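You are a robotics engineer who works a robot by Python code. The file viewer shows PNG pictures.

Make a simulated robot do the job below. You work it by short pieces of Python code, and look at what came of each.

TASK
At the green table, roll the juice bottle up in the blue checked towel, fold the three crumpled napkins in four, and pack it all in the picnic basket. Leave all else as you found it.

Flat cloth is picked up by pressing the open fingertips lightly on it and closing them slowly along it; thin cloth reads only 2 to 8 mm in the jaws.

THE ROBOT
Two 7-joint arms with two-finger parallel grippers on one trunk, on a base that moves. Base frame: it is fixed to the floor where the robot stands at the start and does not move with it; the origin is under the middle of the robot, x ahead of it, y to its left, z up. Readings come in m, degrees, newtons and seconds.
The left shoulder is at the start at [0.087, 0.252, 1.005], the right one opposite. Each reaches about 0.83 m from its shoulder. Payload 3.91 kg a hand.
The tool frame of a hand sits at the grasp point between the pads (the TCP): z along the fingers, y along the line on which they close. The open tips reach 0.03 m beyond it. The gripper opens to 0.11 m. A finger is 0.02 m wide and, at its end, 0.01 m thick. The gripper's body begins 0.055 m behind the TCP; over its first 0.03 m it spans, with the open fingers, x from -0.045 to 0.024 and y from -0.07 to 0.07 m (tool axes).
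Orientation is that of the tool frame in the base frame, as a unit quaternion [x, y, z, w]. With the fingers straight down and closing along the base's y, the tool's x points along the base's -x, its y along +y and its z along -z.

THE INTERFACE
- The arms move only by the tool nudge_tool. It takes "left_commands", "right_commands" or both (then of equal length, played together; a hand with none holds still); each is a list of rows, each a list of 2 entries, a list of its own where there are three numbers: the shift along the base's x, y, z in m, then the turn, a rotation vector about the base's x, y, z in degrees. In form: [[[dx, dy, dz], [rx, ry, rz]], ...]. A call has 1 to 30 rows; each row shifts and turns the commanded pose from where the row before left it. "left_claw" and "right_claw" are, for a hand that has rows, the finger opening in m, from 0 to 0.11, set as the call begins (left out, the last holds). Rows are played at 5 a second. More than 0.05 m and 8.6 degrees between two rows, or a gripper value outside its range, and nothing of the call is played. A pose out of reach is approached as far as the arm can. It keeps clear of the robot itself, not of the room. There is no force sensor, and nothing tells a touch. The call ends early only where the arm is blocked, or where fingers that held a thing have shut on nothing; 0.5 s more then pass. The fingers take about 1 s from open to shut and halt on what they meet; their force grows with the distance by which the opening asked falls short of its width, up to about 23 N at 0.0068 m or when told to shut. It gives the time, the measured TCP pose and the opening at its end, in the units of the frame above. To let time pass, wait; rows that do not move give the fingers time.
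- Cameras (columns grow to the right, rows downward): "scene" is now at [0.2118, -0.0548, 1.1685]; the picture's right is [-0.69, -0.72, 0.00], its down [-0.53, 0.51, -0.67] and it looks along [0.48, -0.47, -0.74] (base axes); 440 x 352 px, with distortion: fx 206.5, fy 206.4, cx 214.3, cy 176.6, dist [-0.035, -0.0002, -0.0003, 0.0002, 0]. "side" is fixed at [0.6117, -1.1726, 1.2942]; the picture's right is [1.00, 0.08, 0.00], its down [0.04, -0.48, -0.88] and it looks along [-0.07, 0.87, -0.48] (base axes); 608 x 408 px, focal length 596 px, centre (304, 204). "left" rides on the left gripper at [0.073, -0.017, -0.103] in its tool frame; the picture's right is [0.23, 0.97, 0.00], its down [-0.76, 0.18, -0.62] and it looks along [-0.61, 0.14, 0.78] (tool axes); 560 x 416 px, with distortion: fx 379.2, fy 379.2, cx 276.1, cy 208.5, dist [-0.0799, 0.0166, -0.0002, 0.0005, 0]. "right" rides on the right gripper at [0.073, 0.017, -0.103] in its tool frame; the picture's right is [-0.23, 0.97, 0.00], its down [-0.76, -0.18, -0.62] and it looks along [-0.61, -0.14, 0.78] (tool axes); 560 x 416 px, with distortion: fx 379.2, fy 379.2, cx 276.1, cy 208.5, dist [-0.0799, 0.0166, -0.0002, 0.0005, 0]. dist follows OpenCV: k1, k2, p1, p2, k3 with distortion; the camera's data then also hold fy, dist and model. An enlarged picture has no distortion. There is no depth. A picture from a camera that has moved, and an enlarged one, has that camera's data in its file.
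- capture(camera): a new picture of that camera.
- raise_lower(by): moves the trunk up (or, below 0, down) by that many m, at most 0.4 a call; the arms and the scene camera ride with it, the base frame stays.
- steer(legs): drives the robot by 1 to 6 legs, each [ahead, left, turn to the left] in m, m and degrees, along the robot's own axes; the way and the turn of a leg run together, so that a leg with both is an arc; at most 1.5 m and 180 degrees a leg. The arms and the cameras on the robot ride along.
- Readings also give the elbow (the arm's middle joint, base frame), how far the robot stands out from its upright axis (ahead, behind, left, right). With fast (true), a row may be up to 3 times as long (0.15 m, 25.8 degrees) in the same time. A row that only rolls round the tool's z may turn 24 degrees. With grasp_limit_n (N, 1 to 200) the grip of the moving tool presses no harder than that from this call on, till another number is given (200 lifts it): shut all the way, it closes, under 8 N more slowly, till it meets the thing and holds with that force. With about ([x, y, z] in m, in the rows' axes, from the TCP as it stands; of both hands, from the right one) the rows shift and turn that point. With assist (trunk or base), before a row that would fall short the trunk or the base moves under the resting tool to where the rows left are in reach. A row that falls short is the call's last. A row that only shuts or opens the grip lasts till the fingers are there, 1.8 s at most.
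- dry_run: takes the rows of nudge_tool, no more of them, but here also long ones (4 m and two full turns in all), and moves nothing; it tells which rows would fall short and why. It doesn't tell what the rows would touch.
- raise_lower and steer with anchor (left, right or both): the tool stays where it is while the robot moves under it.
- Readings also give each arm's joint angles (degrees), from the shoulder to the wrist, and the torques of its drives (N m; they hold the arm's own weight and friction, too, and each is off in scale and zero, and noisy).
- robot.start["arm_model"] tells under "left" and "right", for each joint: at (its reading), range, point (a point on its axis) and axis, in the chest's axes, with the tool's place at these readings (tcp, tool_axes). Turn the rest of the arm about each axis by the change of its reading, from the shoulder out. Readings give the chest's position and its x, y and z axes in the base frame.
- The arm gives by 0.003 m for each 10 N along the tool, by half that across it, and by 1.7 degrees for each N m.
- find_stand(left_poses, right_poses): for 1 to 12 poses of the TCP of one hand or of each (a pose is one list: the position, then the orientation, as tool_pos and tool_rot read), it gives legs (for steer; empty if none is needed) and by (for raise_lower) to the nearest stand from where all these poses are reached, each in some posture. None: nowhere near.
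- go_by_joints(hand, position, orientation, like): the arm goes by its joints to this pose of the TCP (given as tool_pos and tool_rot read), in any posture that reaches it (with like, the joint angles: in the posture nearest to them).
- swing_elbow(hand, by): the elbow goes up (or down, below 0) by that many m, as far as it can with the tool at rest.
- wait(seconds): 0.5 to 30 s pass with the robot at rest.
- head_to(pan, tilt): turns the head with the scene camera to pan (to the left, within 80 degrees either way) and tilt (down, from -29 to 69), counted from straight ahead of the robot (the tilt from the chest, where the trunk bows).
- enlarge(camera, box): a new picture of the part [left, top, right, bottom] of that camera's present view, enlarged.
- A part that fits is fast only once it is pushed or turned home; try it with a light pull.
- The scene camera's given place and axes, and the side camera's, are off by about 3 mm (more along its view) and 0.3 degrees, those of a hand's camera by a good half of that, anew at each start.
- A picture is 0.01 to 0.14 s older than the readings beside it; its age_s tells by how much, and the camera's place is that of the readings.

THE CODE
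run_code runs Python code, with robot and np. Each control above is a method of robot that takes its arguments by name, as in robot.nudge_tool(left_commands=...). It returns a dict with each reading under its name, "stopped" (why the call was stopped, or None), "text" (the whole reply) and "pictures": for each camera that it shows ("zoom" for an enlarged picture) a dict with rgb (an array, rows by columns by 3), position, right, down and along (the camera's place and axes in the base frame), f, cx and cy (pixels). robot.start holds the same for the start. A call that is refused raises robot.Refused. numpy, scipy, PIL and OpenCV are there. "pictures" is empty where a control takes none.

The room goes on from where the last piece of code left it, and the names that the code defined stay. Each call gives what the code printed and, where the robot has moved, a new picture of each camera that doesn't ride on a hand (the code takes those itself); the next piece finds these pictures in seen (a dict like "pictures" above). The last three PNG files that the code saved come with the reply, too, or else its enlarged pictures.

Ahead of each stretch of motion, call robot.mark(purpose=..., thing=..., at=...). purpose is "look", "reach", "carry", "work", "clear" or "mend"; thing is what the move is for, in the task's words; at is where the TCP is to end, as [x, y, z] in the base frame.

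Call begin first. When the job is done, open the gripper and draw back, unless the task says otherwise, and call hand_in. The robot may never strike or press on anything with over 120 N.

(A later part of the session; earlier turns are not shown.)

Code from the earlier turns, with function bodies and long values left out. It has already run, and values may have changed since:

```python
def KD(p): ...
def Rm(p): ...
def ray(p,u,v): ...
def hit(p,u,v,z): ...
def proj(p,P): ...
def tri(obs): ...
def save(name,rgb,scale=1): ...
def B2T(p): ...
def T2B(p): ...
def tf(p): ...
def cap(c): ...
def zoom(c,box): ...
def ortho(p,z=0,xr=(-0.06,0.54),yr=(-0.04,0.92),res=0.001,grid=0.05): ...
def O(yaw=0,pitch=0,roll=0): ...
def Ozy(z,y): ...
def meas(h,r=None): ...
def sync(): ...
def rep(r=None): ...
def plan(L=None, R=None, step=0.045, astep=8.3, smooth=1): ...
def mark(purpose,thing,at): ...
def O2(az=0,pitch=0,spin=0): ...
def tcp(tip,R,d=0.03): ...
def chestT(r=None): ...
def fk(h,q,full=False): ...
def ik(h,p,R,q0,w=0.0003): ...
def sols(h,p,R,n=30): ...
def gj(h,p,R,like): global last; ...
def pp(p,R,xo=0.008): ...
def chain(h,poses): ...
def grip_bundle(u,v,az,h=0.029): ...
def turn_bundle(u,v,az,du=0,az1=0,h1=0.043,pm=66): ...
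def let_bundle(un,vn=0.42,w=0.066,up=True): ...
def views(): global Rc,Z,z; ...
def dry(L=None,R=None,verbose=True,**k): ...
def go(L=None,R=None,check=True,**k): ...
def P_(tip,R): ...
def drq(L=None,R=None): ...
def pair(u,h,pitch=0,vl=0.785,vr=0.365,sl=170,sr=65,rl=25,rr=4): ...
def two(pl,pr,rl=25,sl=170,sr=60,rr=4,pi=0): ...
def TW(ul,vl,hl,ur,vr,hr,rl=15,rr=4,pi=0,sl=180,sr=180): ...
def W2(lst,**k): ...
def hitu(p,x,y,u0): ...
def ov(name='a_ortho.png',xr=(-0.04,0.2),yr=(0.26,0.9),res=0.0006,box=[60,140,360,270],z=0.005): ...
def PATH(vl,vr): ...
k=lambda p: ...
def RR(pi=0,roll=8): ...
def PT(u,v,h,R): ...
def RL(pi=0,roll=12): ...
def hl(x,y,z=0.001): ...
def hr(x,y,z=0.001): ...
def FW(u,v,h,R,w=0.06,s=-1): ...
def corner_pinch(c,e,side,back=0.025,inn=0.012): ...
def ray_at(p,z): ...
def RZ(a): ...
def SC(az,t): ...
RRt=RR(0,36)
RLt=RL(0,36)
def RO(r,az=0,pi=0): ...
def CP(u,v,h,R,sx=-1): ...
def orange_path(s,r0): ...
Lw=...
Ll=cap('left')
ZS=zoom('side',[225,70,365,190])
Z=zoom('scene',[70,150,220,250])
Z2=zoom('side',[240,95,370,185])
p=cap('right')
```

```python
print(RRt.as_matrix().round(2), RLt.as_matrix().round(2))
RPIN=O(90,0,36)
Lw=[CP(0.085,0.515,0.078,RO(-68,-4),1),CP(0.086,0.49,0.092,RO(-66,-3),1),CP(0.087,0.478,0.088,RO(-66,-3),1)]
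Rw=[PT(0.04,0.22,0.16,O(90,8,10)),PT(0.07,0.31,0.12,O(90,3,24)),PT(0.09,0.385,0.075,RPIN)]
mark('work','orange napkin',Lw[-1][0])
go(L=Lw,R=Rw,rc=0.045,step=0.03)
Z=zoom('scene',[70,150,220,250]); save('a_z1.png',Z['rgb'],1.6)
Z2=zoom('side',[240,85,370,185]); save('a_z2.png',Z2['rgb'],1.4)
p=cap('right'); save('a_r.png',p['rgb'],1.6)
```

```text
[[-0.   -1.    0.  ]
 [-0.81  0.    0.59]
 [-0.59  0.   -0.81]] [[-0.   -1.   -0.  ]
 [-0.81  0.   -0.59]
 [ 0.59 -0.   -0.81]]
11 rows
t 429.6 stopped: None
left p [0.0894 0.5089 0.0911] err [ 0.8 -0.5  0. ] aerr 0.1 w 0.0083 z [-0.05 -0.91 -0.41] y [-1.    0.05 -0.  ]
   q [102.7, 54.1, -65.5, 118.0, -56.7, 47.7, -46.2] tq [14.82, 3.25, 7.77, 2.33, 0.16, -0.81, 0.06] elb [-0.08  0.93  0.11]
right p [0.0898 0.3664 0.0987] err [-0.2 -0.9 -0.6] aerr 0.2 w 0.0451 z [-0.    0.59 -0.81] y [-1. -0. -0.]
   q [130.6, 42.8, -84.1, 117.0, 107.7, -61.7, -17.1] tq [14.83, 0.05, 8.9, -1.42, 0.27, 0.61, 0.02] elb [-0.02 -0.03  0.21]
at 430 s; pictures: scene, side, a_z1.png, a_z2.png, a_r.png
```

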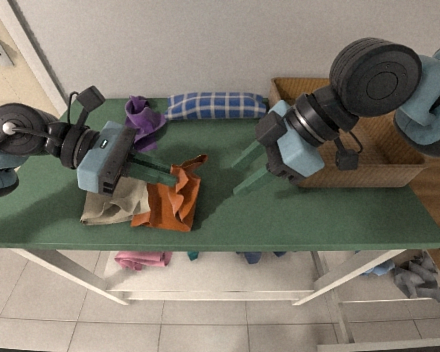

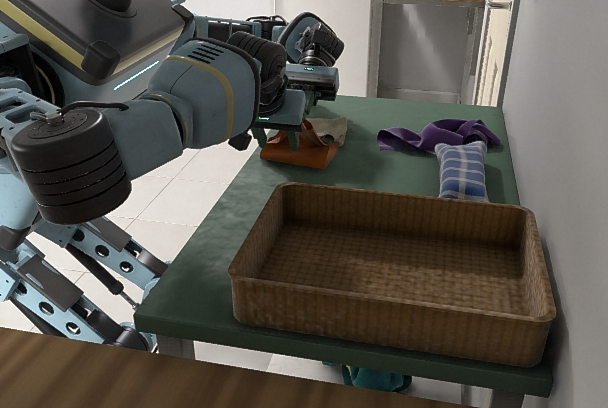

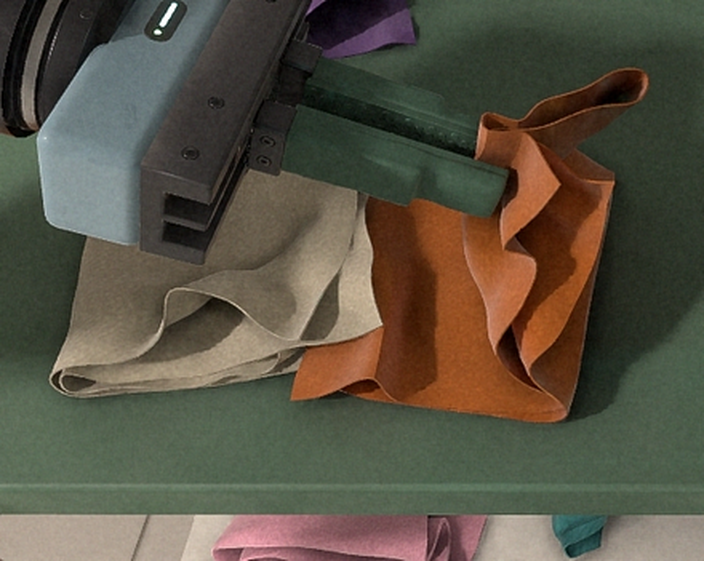

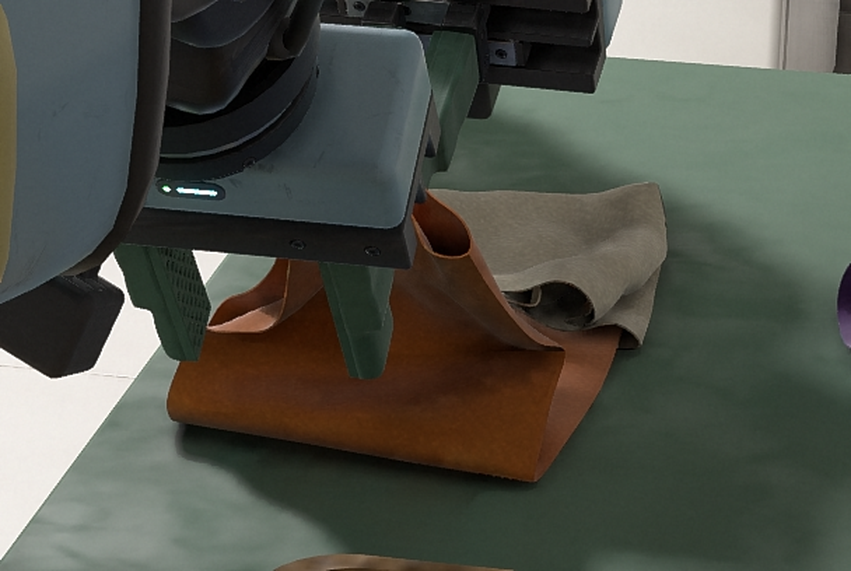

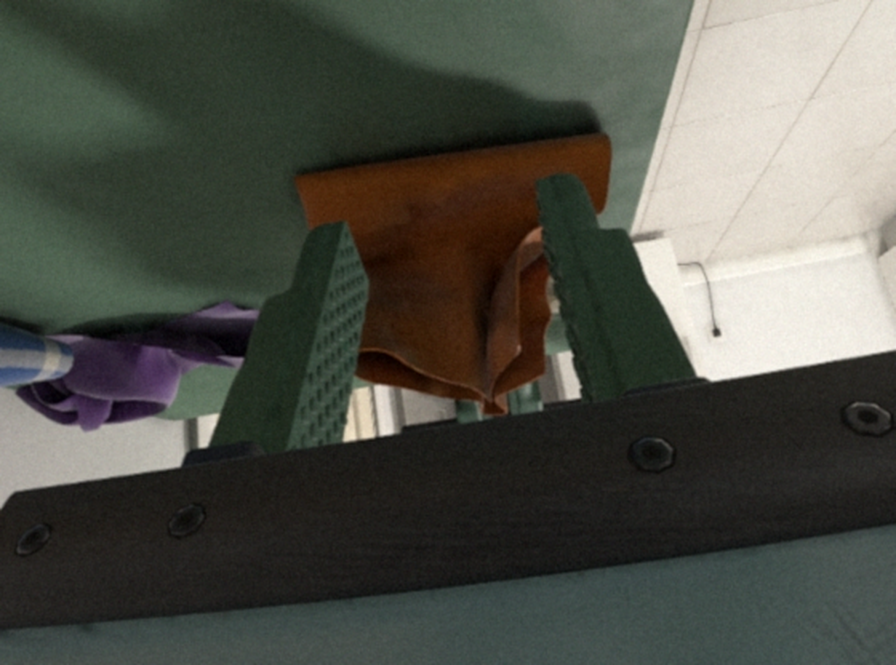

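```python
for (x,y) in [(297,177),(608,136)]: print('R',hit(p,x/1.6,y/1.6,0.003).round(4))
for (x,y) in [(170,420),(535,482)]: print('side',hit(Z2,x/1.4,y/1.4,0.003).round(4))
for (x,y) in [(568,420),(612,182),(292,400),(303,348),(372,200),(350,392)]: print('scene',hit(Z,x/1.6,y/1.6,0.004).round(4))
print(tri([(p,297/1.6,177/1.6),(Z2,535/1.4,482/1.4)]),tri([(p,608/1.6,136/1.6),(Z,568/1.6,420/1.6)]))
pl=cap('left'); save('a_l.png',pl['rgb'],1.6)
```

```text
R [0.153  0.4537 0.003 ]
R [0.0259 0.4733 0.003 ]
side [0.0245 0.478  0.003 ]
side [0.1531 0.4567 0.003 ]
scene [0.0236 0.4659 0.004 ]
scene [0.1422 0.4544 0.004 ]
scene [0.0318 0.5746 0.004 ]
scene [0.0547 0.5762 0.004 ]
scene [0.1313 0.5641 0.004 ]
scene [0.0352 0.5527 0.004 ]
(array([0.1533, 0.4543, 0.0034]), array([0.0007, 0.0007])) (array([0.0252, 0.4668, 0.0054]), array([0.0023, 0.0023]))
at 430 s; pictures: a_l.png
```

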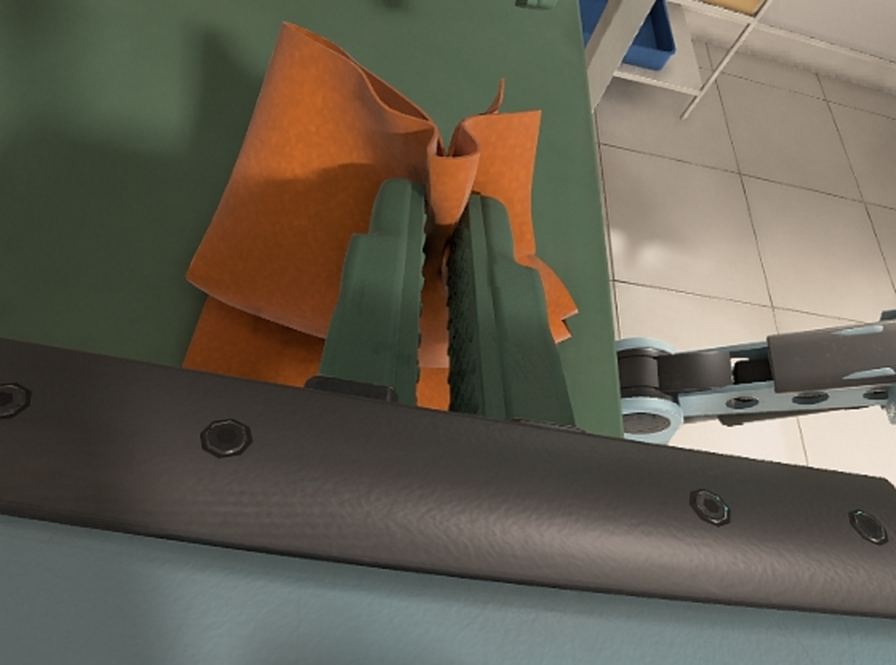

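```python
RPIN=RZ(6)*O(90,0,36)
print(RPIN.as_matrix().round(2))
Lw=[CP(0.087,0.494,0.077,RO(-68,-2),1),CP(0.087,0.506,0.063,RO(-70,-2),1),CP(0.087,0.508,0.058,RO(-70,-2),1),CP(0.087,0.508,0.058,RO(-70,-2),1)]
Rw=[CP(0.093,0.425,0.055,RPIN,1),CP(0.093,0.455,0.036,RPIN,1),CP(0.093,0.473,0.018,RPIN,1),CP(0.093,0.478,0.002,RPIN,1)]
mark('work','orange napkin',Rw[-1][0])
go(L=Lw,R=Rw,rc=0.03,step=0.025)
Z=zoom('scene',[70,150,220,250]); save('a_z1.png',Z['rgb'],1.6)
pl=cap('left'); save('a_l.png',pl['rgb'],1.6)
p=cap('right'); save('a_r.png',p['rgb'],1.6)
```

```text
[[ 0.08 -0.99 -0.06]
 [-0.8  -0.1   0.58]
 [-0.59  0.   -0.81]]
8 rows
t 431.8 stopped: None
left p [0.0883 0.5391 0.059 ] err [ 0.2 -0.5  0.1] aerr 0.3 w 0.0083 z [-0.03 -0.94 -0.34] y [-1.    0.03  0.  ]
   q [93.7, 58.9, -62.2, 117.5, -50.8, 46.4, -57.8] tq [13.64, 4.5, 7.99, 2.59, 0.27, -0.67, 0.16] elb [-0.11  0.95  0.09]
right p [0.0941 0.4672 0.0348] err [ 0.1 -1.3  2.7] aerr 0.5 w 0.0304 z [-0.06  0.59 -0.8 ] y [-0.99 -0.11 -0.  ]
   q [126.4, 25.5, -90.4, 107.2, 101.0, -54.6, -17.7] tq [14.52, -0.27, 6.57, -0.87, 0.0, 0.02, 0.14] elb [0.03 0.06 0.19]
at 432 s; pictures: scene, side, a_z1.png, a_l.png, a_r.png
```

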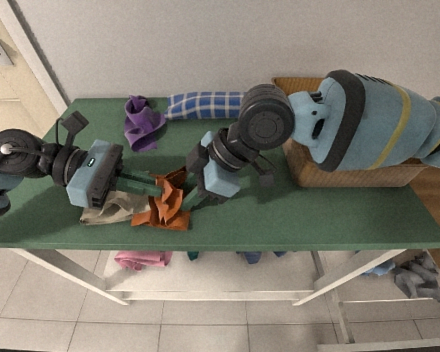

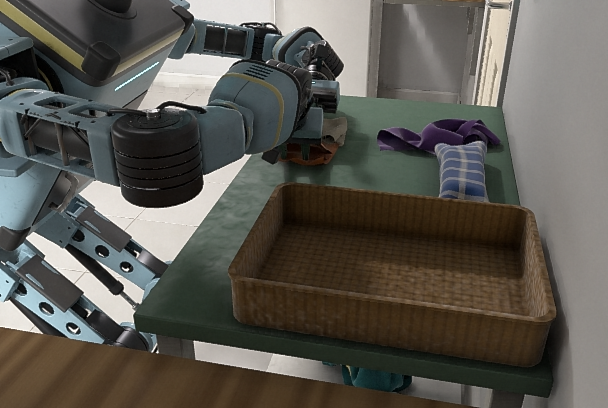

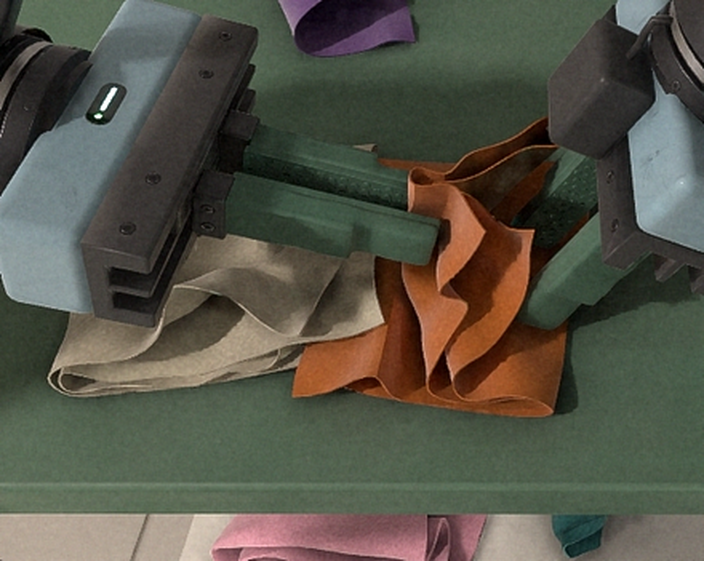

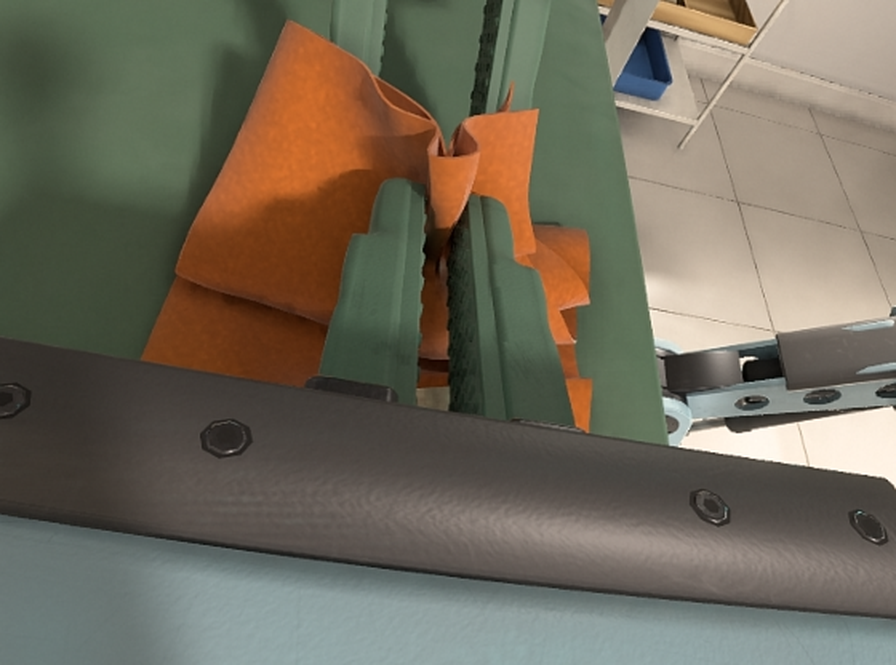

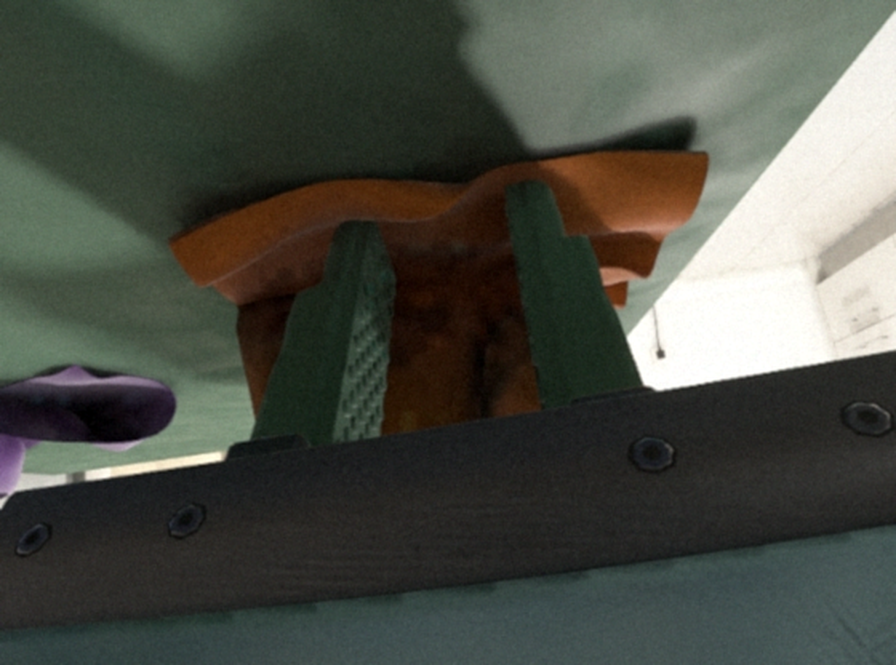

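```python
mark('work','orange napkin',CP(0.087,0.545,0.052,RO(-68,-2),1)[0])
go(R=[CP(0.093,0.478,0.0005,RPIN,1)],quiet=True)
Lw=[CP(0.087,0.515,0.057,RO(-70,-2),1),CP(0.087,0.53,0.054,RO(-69,-2),1),CP(0.087,0.543,0.052,RO(-68,-2),1)]
go(L=Lw,lc=0.0,step=0.008,grasp_limit_n=1.5)
Z=zoom('scene',[70,150,220,250]); save('a_z1.png',Z['rgb'],1.6)
pl=cap('left'); save('a_l.png',pl['rgb'],1.6)
p=cap('right'); save('a_r.png',p['rgb'],1.6)
```

```text
5 rows
t 434.4 stopped: None
left p [0.0878 0.5737 0.0545] err [-0.3 -0.8  0.5] aerr 0.2 w 0.011 z [-0.03 -0.93 -0.38] y [-1.    0.03  0.  ]
   q [93.4, 63.6, -61.8, 116.6, -47.3, 50.0, -62.1] tq [13.22, 4.57, 7.43, 2.89, 0.27, -0.5, 0.2] elb [-0.13  0.96  0.1 ]
right p [0.0942 0.4674 0.0344] err [ 0.2 -1.1  3.8] aerr 0.6 w 0.0304 z [-0.06  0.59 -0.8 ] y [-0.99 -0.1  -0.01]
   q [126.3, 25.5, -90.4, 107.3, 100.8, -54.4, -17.6] tq [13.76, -0.53, 5.59, -0.95, -0.07, -0.32, 0.13] elb [0.03 0.06 0.19]
at 434 s; pictures: scene, side, a_z1.png, a_l.png, a_r.png
```

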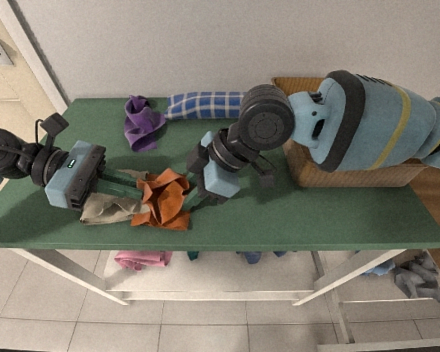

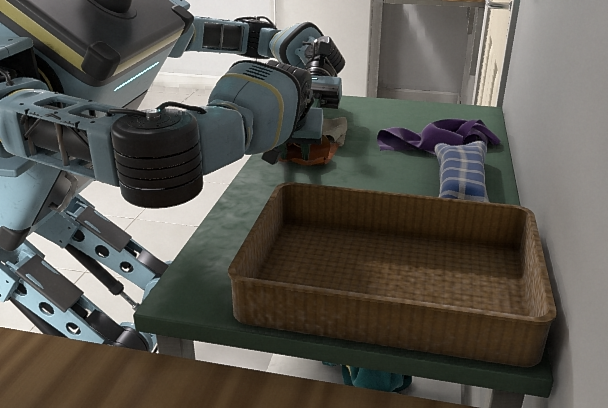

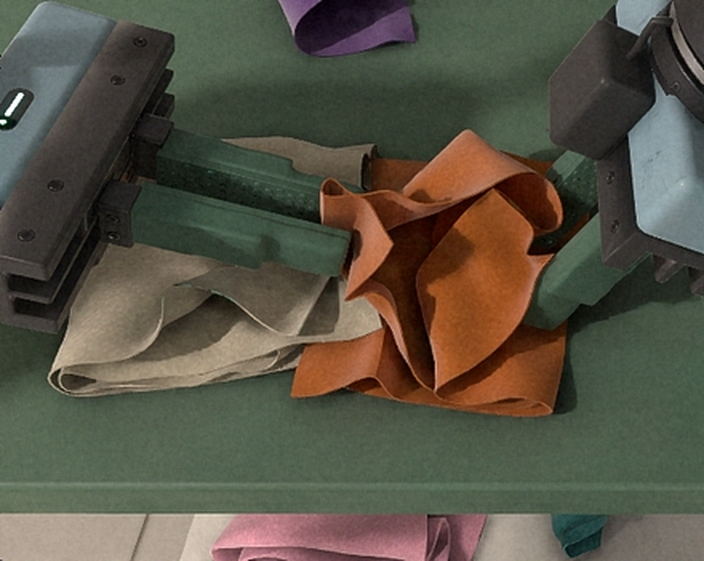

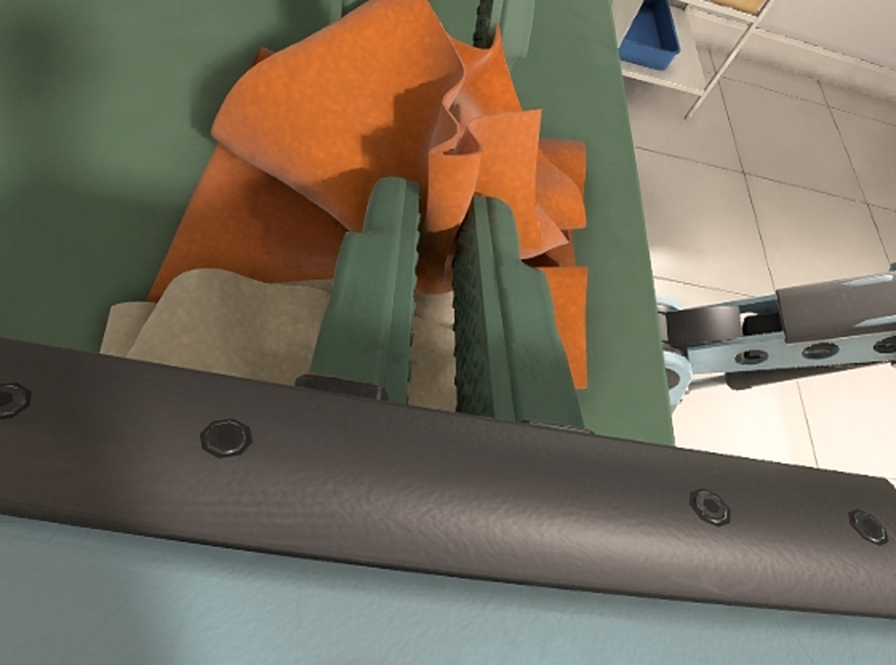

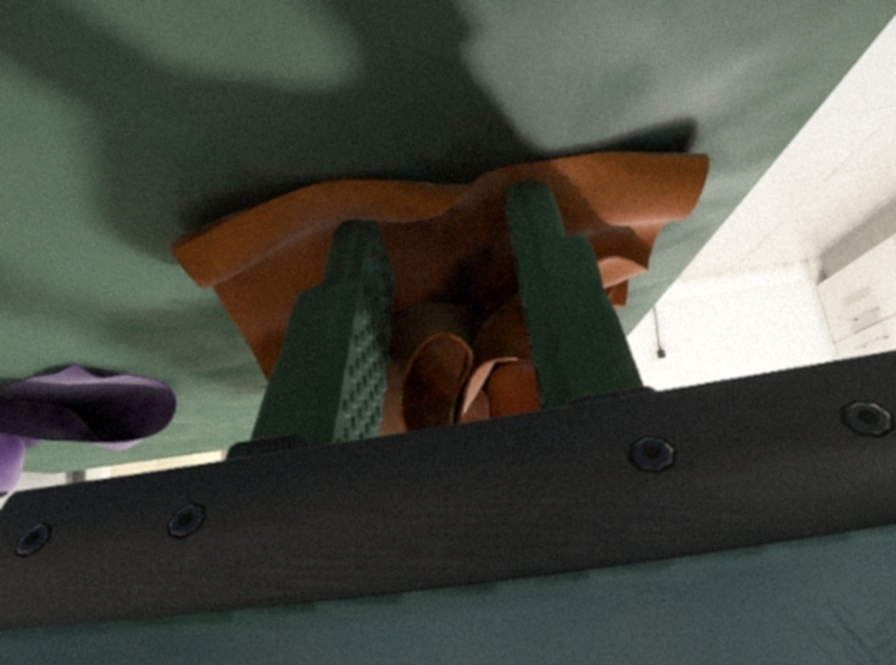

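```python
Lw=[CP(0.087,0.56,0.049,RO(-66,-2),1),CP(0.087,0.578,0.046,RO(-64,-2),1)]
mark('work','orange napkin',Lw[-1][0])
try:
    go(L=Lw,step=0.009)
except Exception as e: print(e)
Z=zoom('scene',[70,150,220,250]); save('a_z1.png',Z['rgb'],1.6)
pl=cap('left'); save('a_l.png',pl['rgb'],1.6)
p=cap('right'); save('a_r.png',p['rgb'],1.6)
```

```text
4 rows
t 435.7 stopped: None
left p [0.0876 0.6083 0.0503] err [-0.5 -1.   0.1] aerr 0.3 w 0.0108 z [-0.03 -0.9  -0.44] y [-1.    0.03  0.  ]
   q [93.3, 67.4, -60.7, 115.4, -46.8, 54.9, -63.8] tq [12.25, 7.55, 8.24, 2.56, 0.57, -0.37, 0.06] elb [-0.15  0.97  0.12]
right p [0.0941 0.4679 0.0345] err [ 0.1 -0.6  3.9] aerr 0.6 w 0.0301 z [-0.06  0.59 -0.8 ] y [-0.99 -0.11 -0.01]
   q [126.3, 25.5, -90.4, 107.2, 100.8, -54.4, -17.6] tq [13.73, 0.05, 5.38, -0.89, -0.04, -0.5, 0.11] elb [0.03 0.06 0.19]
at 436 s; pictures: scene, side, a_z1.png, a_l.png, a_r.png
```

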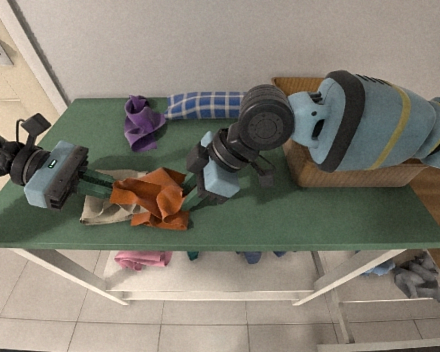

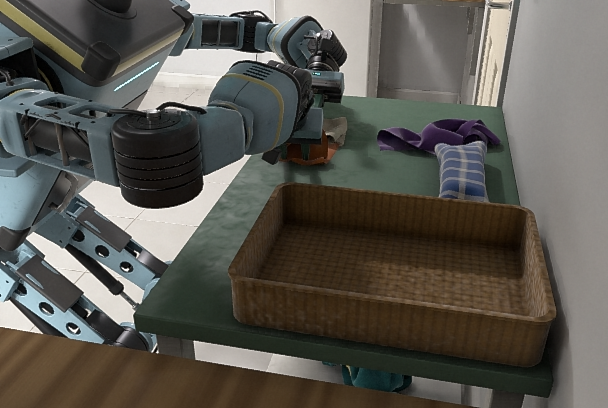

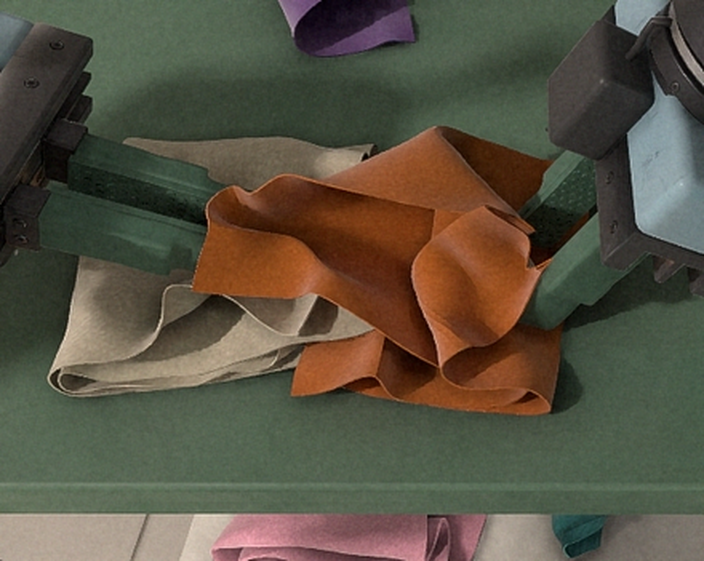

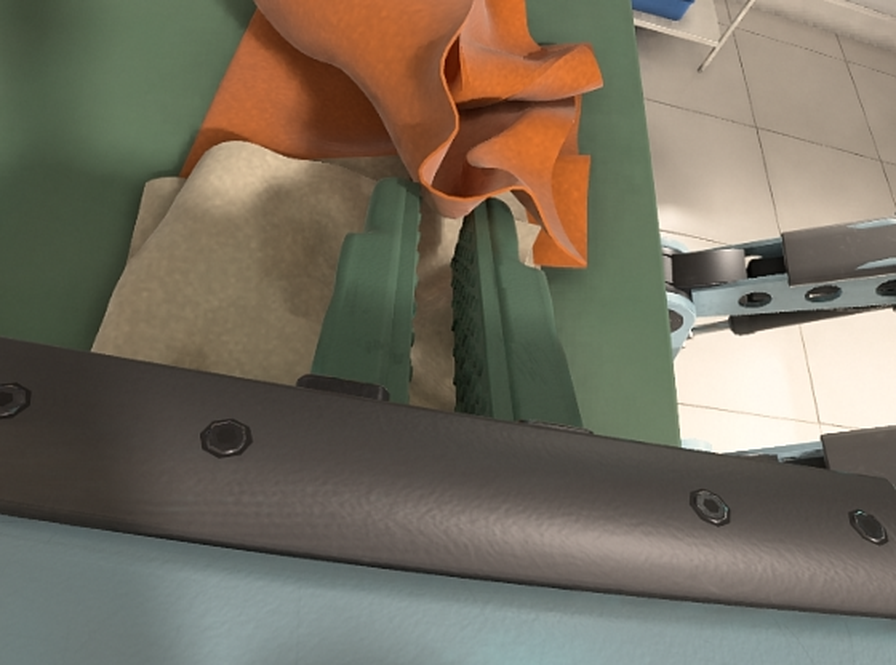

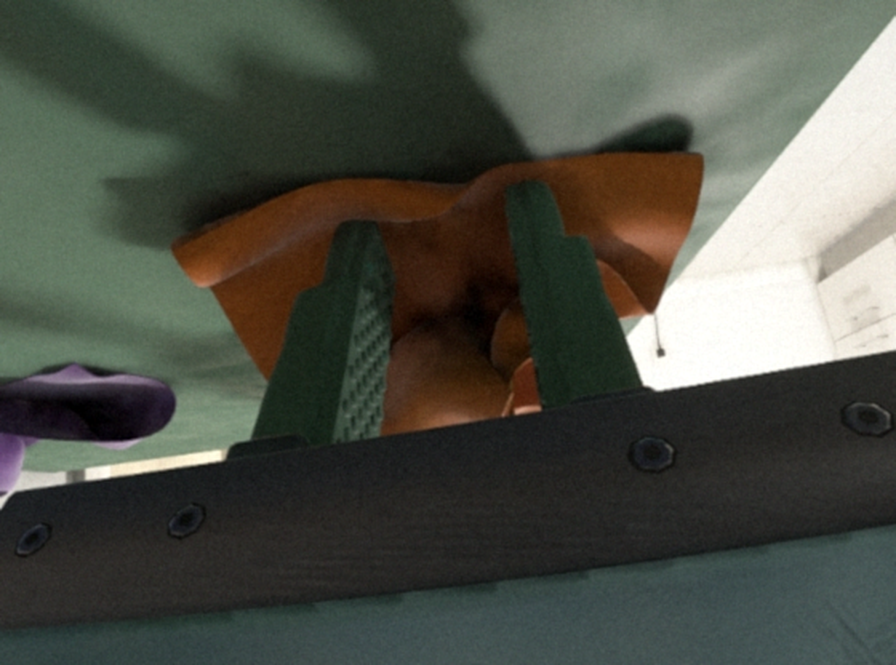

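```python
Lw=[CP(0.087,0.605,0.05,RO(-62,-2),1),PT(0.087,0.64,0.075,RO(-50,0)),PT(0.087,0.64,0.11,RO(-36,0))]
mark('clear','orange napkin',Lw[-1][0])
go(L=Lw,step=0.03)
Z=zoom('scene',[70,150,220,250]); save('a_z1.png',Z['rgb'],1.8)
pl=cap('left'); save('a_l.png',pl['rgb'],1.6)
Z2=zoom('side',[240,95,370,185]); save('a_z2.png',Z2['rgb'],1.4)
```

```text
time_s: 437.2
left_tool_pos: [0.5323, 0.0349, 0.9139]
left_tool_rot: [-0.595, 0.681, -0.28, -0.322]
left_grip_width: 0.0
left_joint angles: [103.0, 72.1, -58.1, 115.3, -53.1, 68.8, -52.0]
left_joint torques: [11.49, 5.26, 7.77, 1.6, 0.38, -0.61, 0.08]
left_elbow: [0.3329, 0.3869, 0.97]
right_tool_pos: [0.5133, -0.1591, 0.8551]
right_tool_rot: [-0.662, 0.681, 0.216, 0.228]
right_grip_width: 0.0304
right_joint angles: [126.3, 25.6, -90.3, 107.4, 100.6, -54.4, -17.5]
right_joint torques: [15.4, -0.28, 8.12, -1.18, 0.21, 0.21, 0.02]
right_elbow: [0.395, -0.5589, 1.0079]
left joints allow a turn about the tool's z of: [130.0, -230.0]
trunk travel left (down, up): [-0.263, 0.251]
robot x, y, heading: [0.0479, -0.1402, -7.8]
stands out: [0.52, 0.32, 0.64, 0.43]
chest position: [0.1186, -0.1497, 1.0157]
chest axes: [[0.8065, -0.1102, -0.5808], [0.1354, 0.9908, 0.0], [0.5755, -0.0786, 0.814]]
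head pan, tilt: [0.0, 50.1]
stopped in row 4 (left hand): the held thing left the tool; the commanded pose is now the measured one
t 437.2 stopped: stopped in row 4 (left hand): the held thing left the tool; the commanded pose is now the measured one
left p [0.0863 0.6627 0.0939] err [ -0.7   5.  -40.4] aerr 14.5 w 0.0 z [ 0.   -0.77 -0.64] y [-1. -0.  0.]
   q [103.0, 72.1, -58.1, 115.3, -53.1, 68.8, -52.0] tq [11.49, 5.26, 7.77, 1.6, 0.38, -0.61, 0.08] elb [-0.16  0.98  0.15]
right p [0.0942 0.4679 0.0351] err [ 0.2 -0.6  4.5] aerr 0.8 w 0.0304 z [-0.06  0.59 -0.8 ] y [-0.99 -0.11 -0.01]
   q [126.3, 25.6, -90.3, 107.4, 100.6, -54.4, -17.5] tq [15.4, -0.28, 8.12, -1.18, 0.21, 0.21, 0.02] elb [0.03 0.06 0.19]
Traceback (most recent call last):
  File "code179", line 3, in <module>
    go(L=Lw,step=0.03)
    ~~^^^^^^^^^^^^^^^^
  File "code35", line 14, in go
    r=_go(L,R,**k)
  File "code8", line 65, in go
    print(last['text']); rep(); sync(); raise RuntimeError('stopped: '+str(last['stopped']))
                                        ^^^^^^^^^^^^^^^^^^^^^^^^^^^^^^^^^^^^^^^^^^^^^^^^^^^^
RuntimeError: stopped: stopped in row 4 (left hand): the held thing left the tool; the commanded pose is now the measured one
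at 437 s; pictures: scene, side
```

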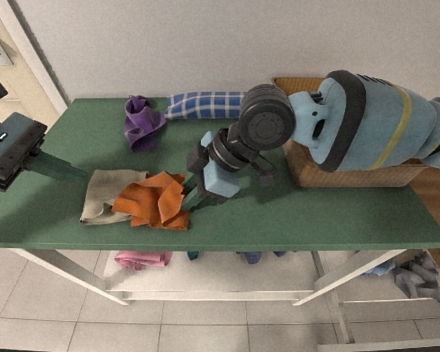

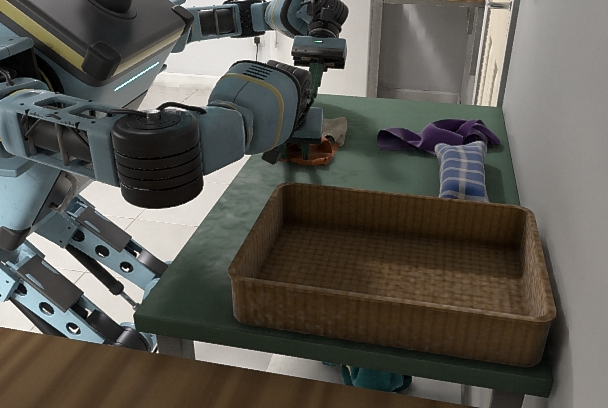

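```python
Z=zoom('scene',[90,155,210,245]); save('a_z1.png',Z['rgb'],2)
pl=cap('left'); save('a_l.png',pl['rgb'],1.6)
Z2=zoom('left',[100,20,400,240]); save('a_z2.png',Z2['rgb'],1.6)
```

```text
at 437 s; pictures: a_z1.png, a_l.png, a_z2.png
```

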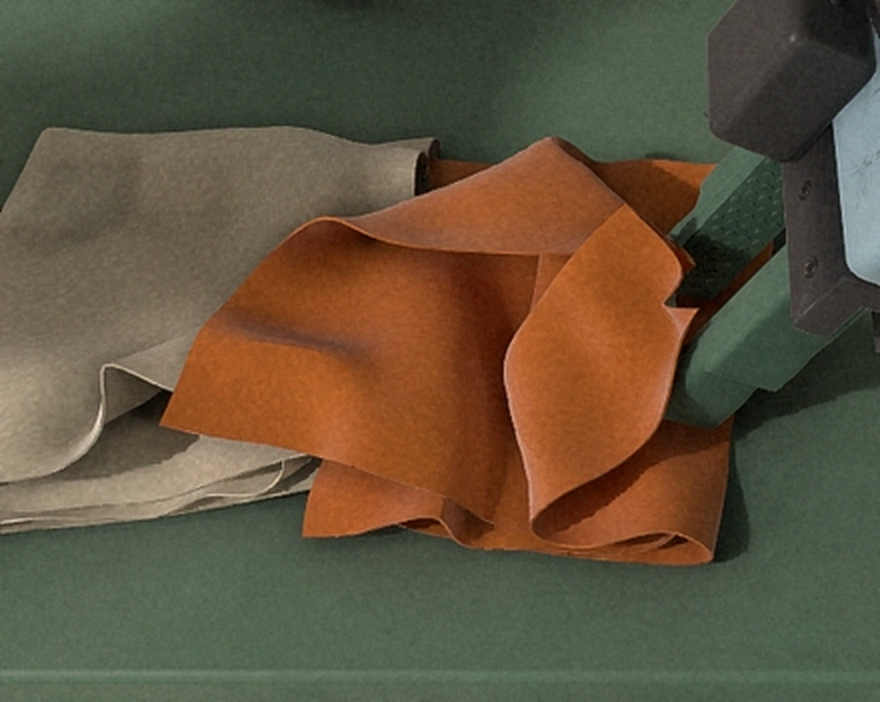

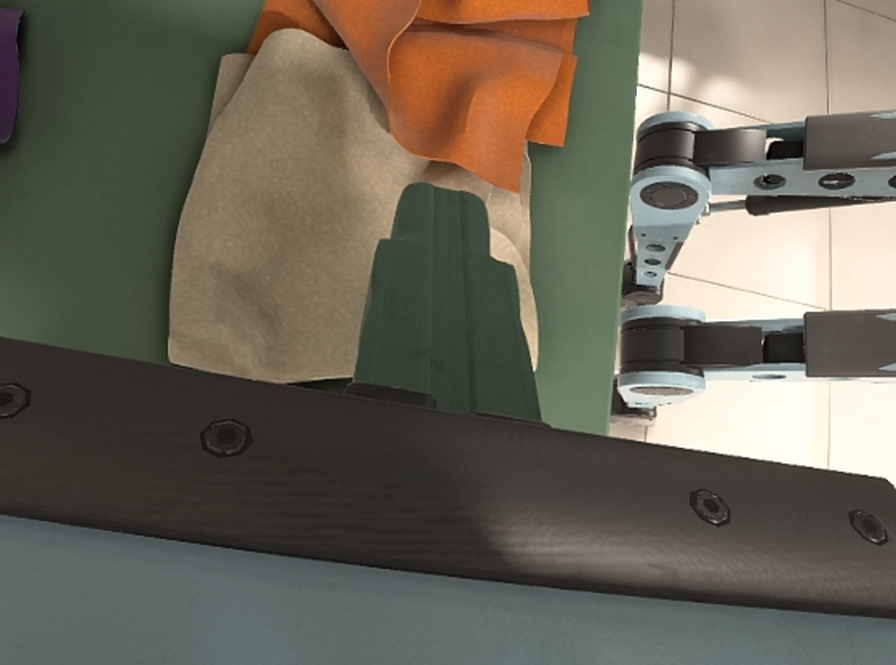

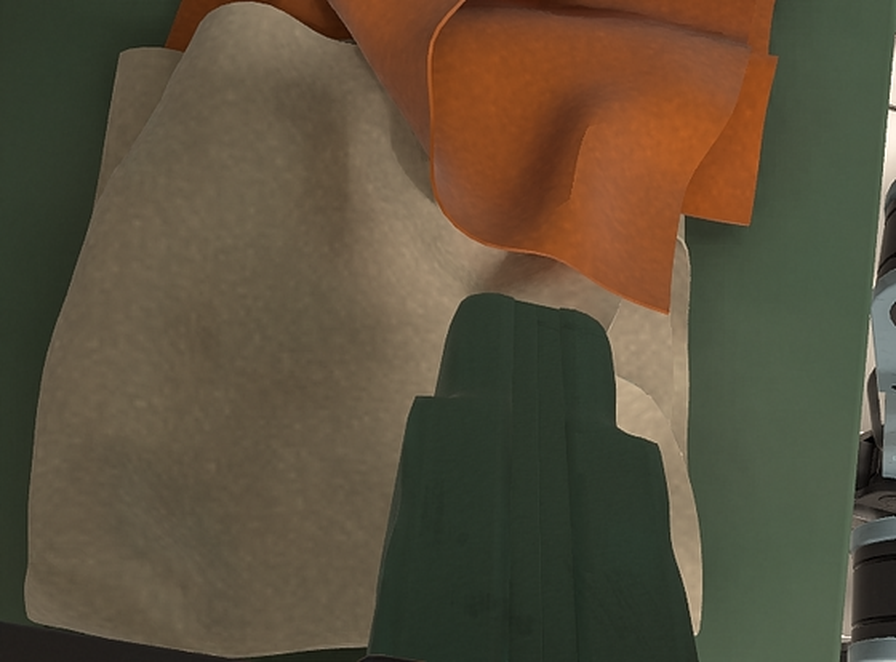

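```python
mark('work','orange napkin',PT(0.105,0.60,0.034,O(90,0,0))[0])
go(R=[PT(0.094,0.487,0.019,RZ(4)*O(90,0,30)),PT(0.096,0.502,0.020,RZ(2)*O(90,0,18))],
   L=[PT(0.09,0.67,0.10,RO(-42,0)),PT(0.10,0.70,0.12,RO(-34,0))],step=0.02,quiet=True)
go(R=[PT(0.10,0.53,0.022,O(90,0,8)),PT(0.104,0.56,0.028,O(90,0,2)),PT(0.106,0.585,0.033,O(90,0,0))],
   L=[PT(0.105,0.715,0.125,RO(-32,0)),PT(0.11,0.73,0.13,RO(-30,0)),PT(0.115,0.74,0.13,RO(-30,0))],rc=0.06,step=0.012,grasp_limit_n=20)
Z=zoom('scene',[90,155,210,245]); save('a_z1.png',Z['rgb'],2)
p=cap('right'); save('a_r.png',p['rgb'],1.6)
Z2=zoom('side',[240,95,370,185]); save('a_z2.png',Z2['rgb'],1.4)
```

```text
right hand would fall short: row 9 (row 9: the arm would meet the robot's body; short by 0.009 m and 1.0 degrees; the last pose is in reach with the trunk moved by 0.1 m; with assist the robot looks for a place from which the rows are in reach)
Traceback (most recent call last):
  File "code181", line 4, in <module>
    go(R=[PT(0.10,0.53,0.022,O(90,0,8)),PT(0.104,0.56,0.028,O(90,0,2)),PT(0.106,0.585,0.033,O(90,0,0))],
    ~~^^^^^^^^^^^^^^^^^^^^^^^^^^^^^^^^^^^^^^^^^^^^^^^^^^^^^^^^^^^^^^^^^^^^^^^^^^^^^^^^^^^^^^^^^^^^^^^^^^
  File "code35", line 13, in go
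    if check and not dry(L,R,verbose=False,step=k.get('step',0.045)): raise RuntimeError('not in reach, not moved')
                                                                      ^^^^^^^^^^^^^^^^^^^^^^^^^^^^^^^^^^^^^^^^^^^^^
RuntimeError: not in reach, not moved
at 439 s; pictures: scene, side
```

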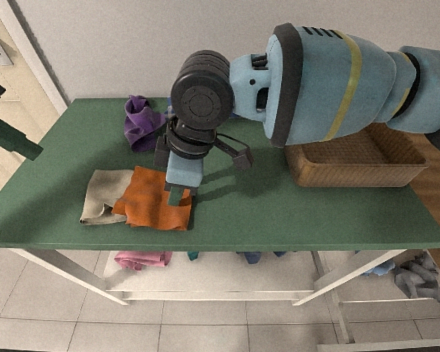

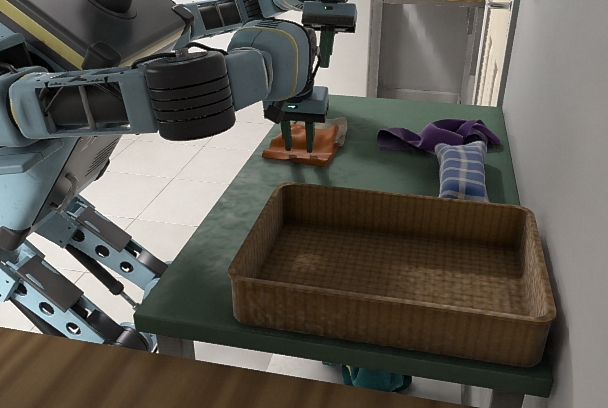

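```python
Z=zoom('scene',[75,145,205,245]); save('a_z1.png',Z['rgb'],2)
p=cap('right'); save('a_r.png',p['rgb'],1.4)
Z2=zoom('side',[240,95,370,185]); save('a_z2.png',Z2['rgb'],1.4)
```

```text
at 439 s; pictures: a_z1.png, a_r.png, a_z2.png
```

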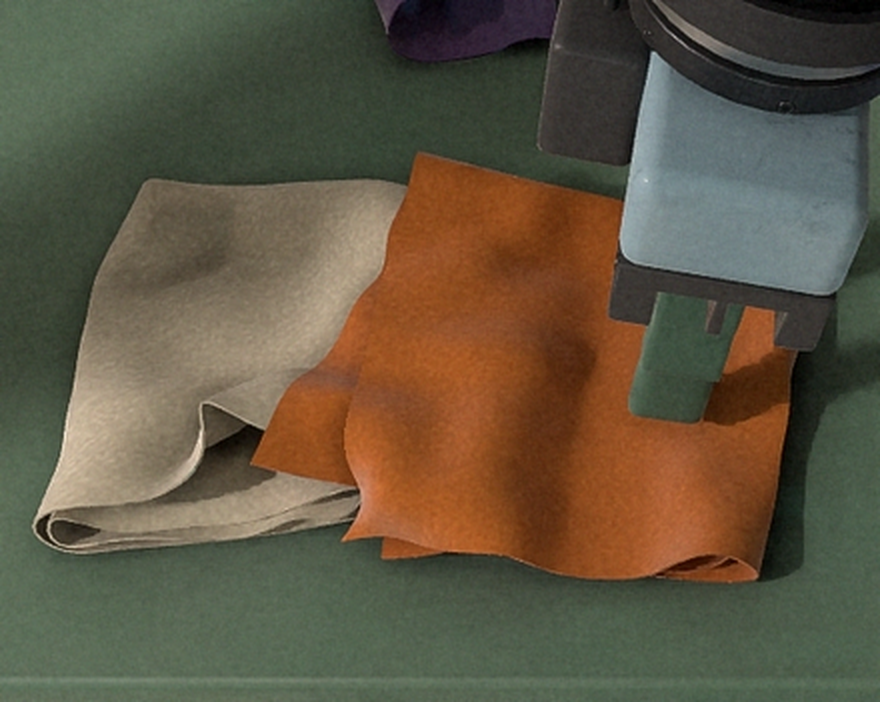

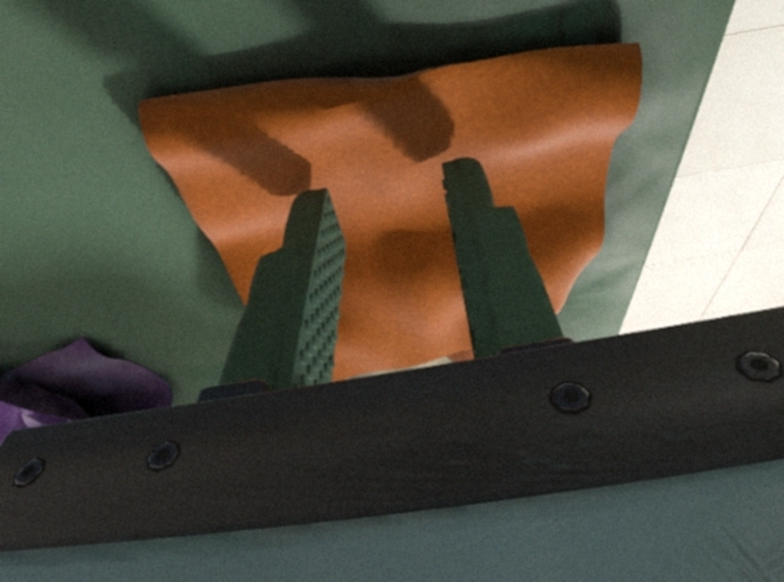

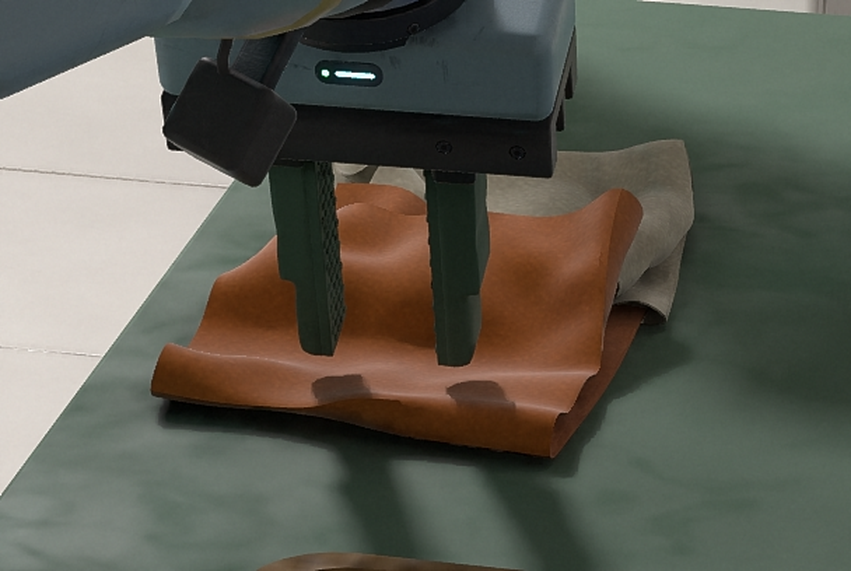

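```python
Rw=[PT(0.10,0.485,0.055,O(90,0,20)),PT(0.15,0.47,0.085,O(90,4,24)),PT(0.22,0.47,0.09,O(90,8,26))]
mark('reach','purple napkin',Rw[-1][0])
go(R=Rw,rc=0.045)
Z=zoom('scene',[105,85,185,160]); save('a_z1.png',Z['rgb'],2)
Rr=cap('right'); save('a_r.png',Rr['rgb'],1.6)
Z2=zoom('side',[365,100,515,175]); save('a_z2.png',Z2['rgb'],1.6)
```

```text
5 rows
t 440.4 stopped: None
left p [0.1003 0.7164 0.1451] err [ 0.3 -0.4  0.2] aerr 0.2 w 0.0 z [ 0.   -0.56 -0.83] y [-1. -0. -0.]
   q [116.6, 68.5, -57.5, 107.7, -60.1, 90.7, -45.1] tq [12.43, 1.91, 7.75, 0.68, 0.09, -0.59, 0.09] elb [-0.14  0.98  0.18]
right p [0.2162 0.4568 0.1162] err [ 0.3 -0.1 -0.5] aerr 0.3 w 0.0455 z [ 0.13  0.43 -0.89] y [-0.99  0.06 -0.12]
   q [137.2, 16.3, -89.1, 81.7, 103.7, -68.8, -22.5] tq [19.37, 0.99, 8.56, -1.89, -0.01, 0.44, 0.11] elb [0.04 0.11 0.25]
at 440 s; pictures: scene, side, a_z1.png, a_r.png, a_z2.png
```

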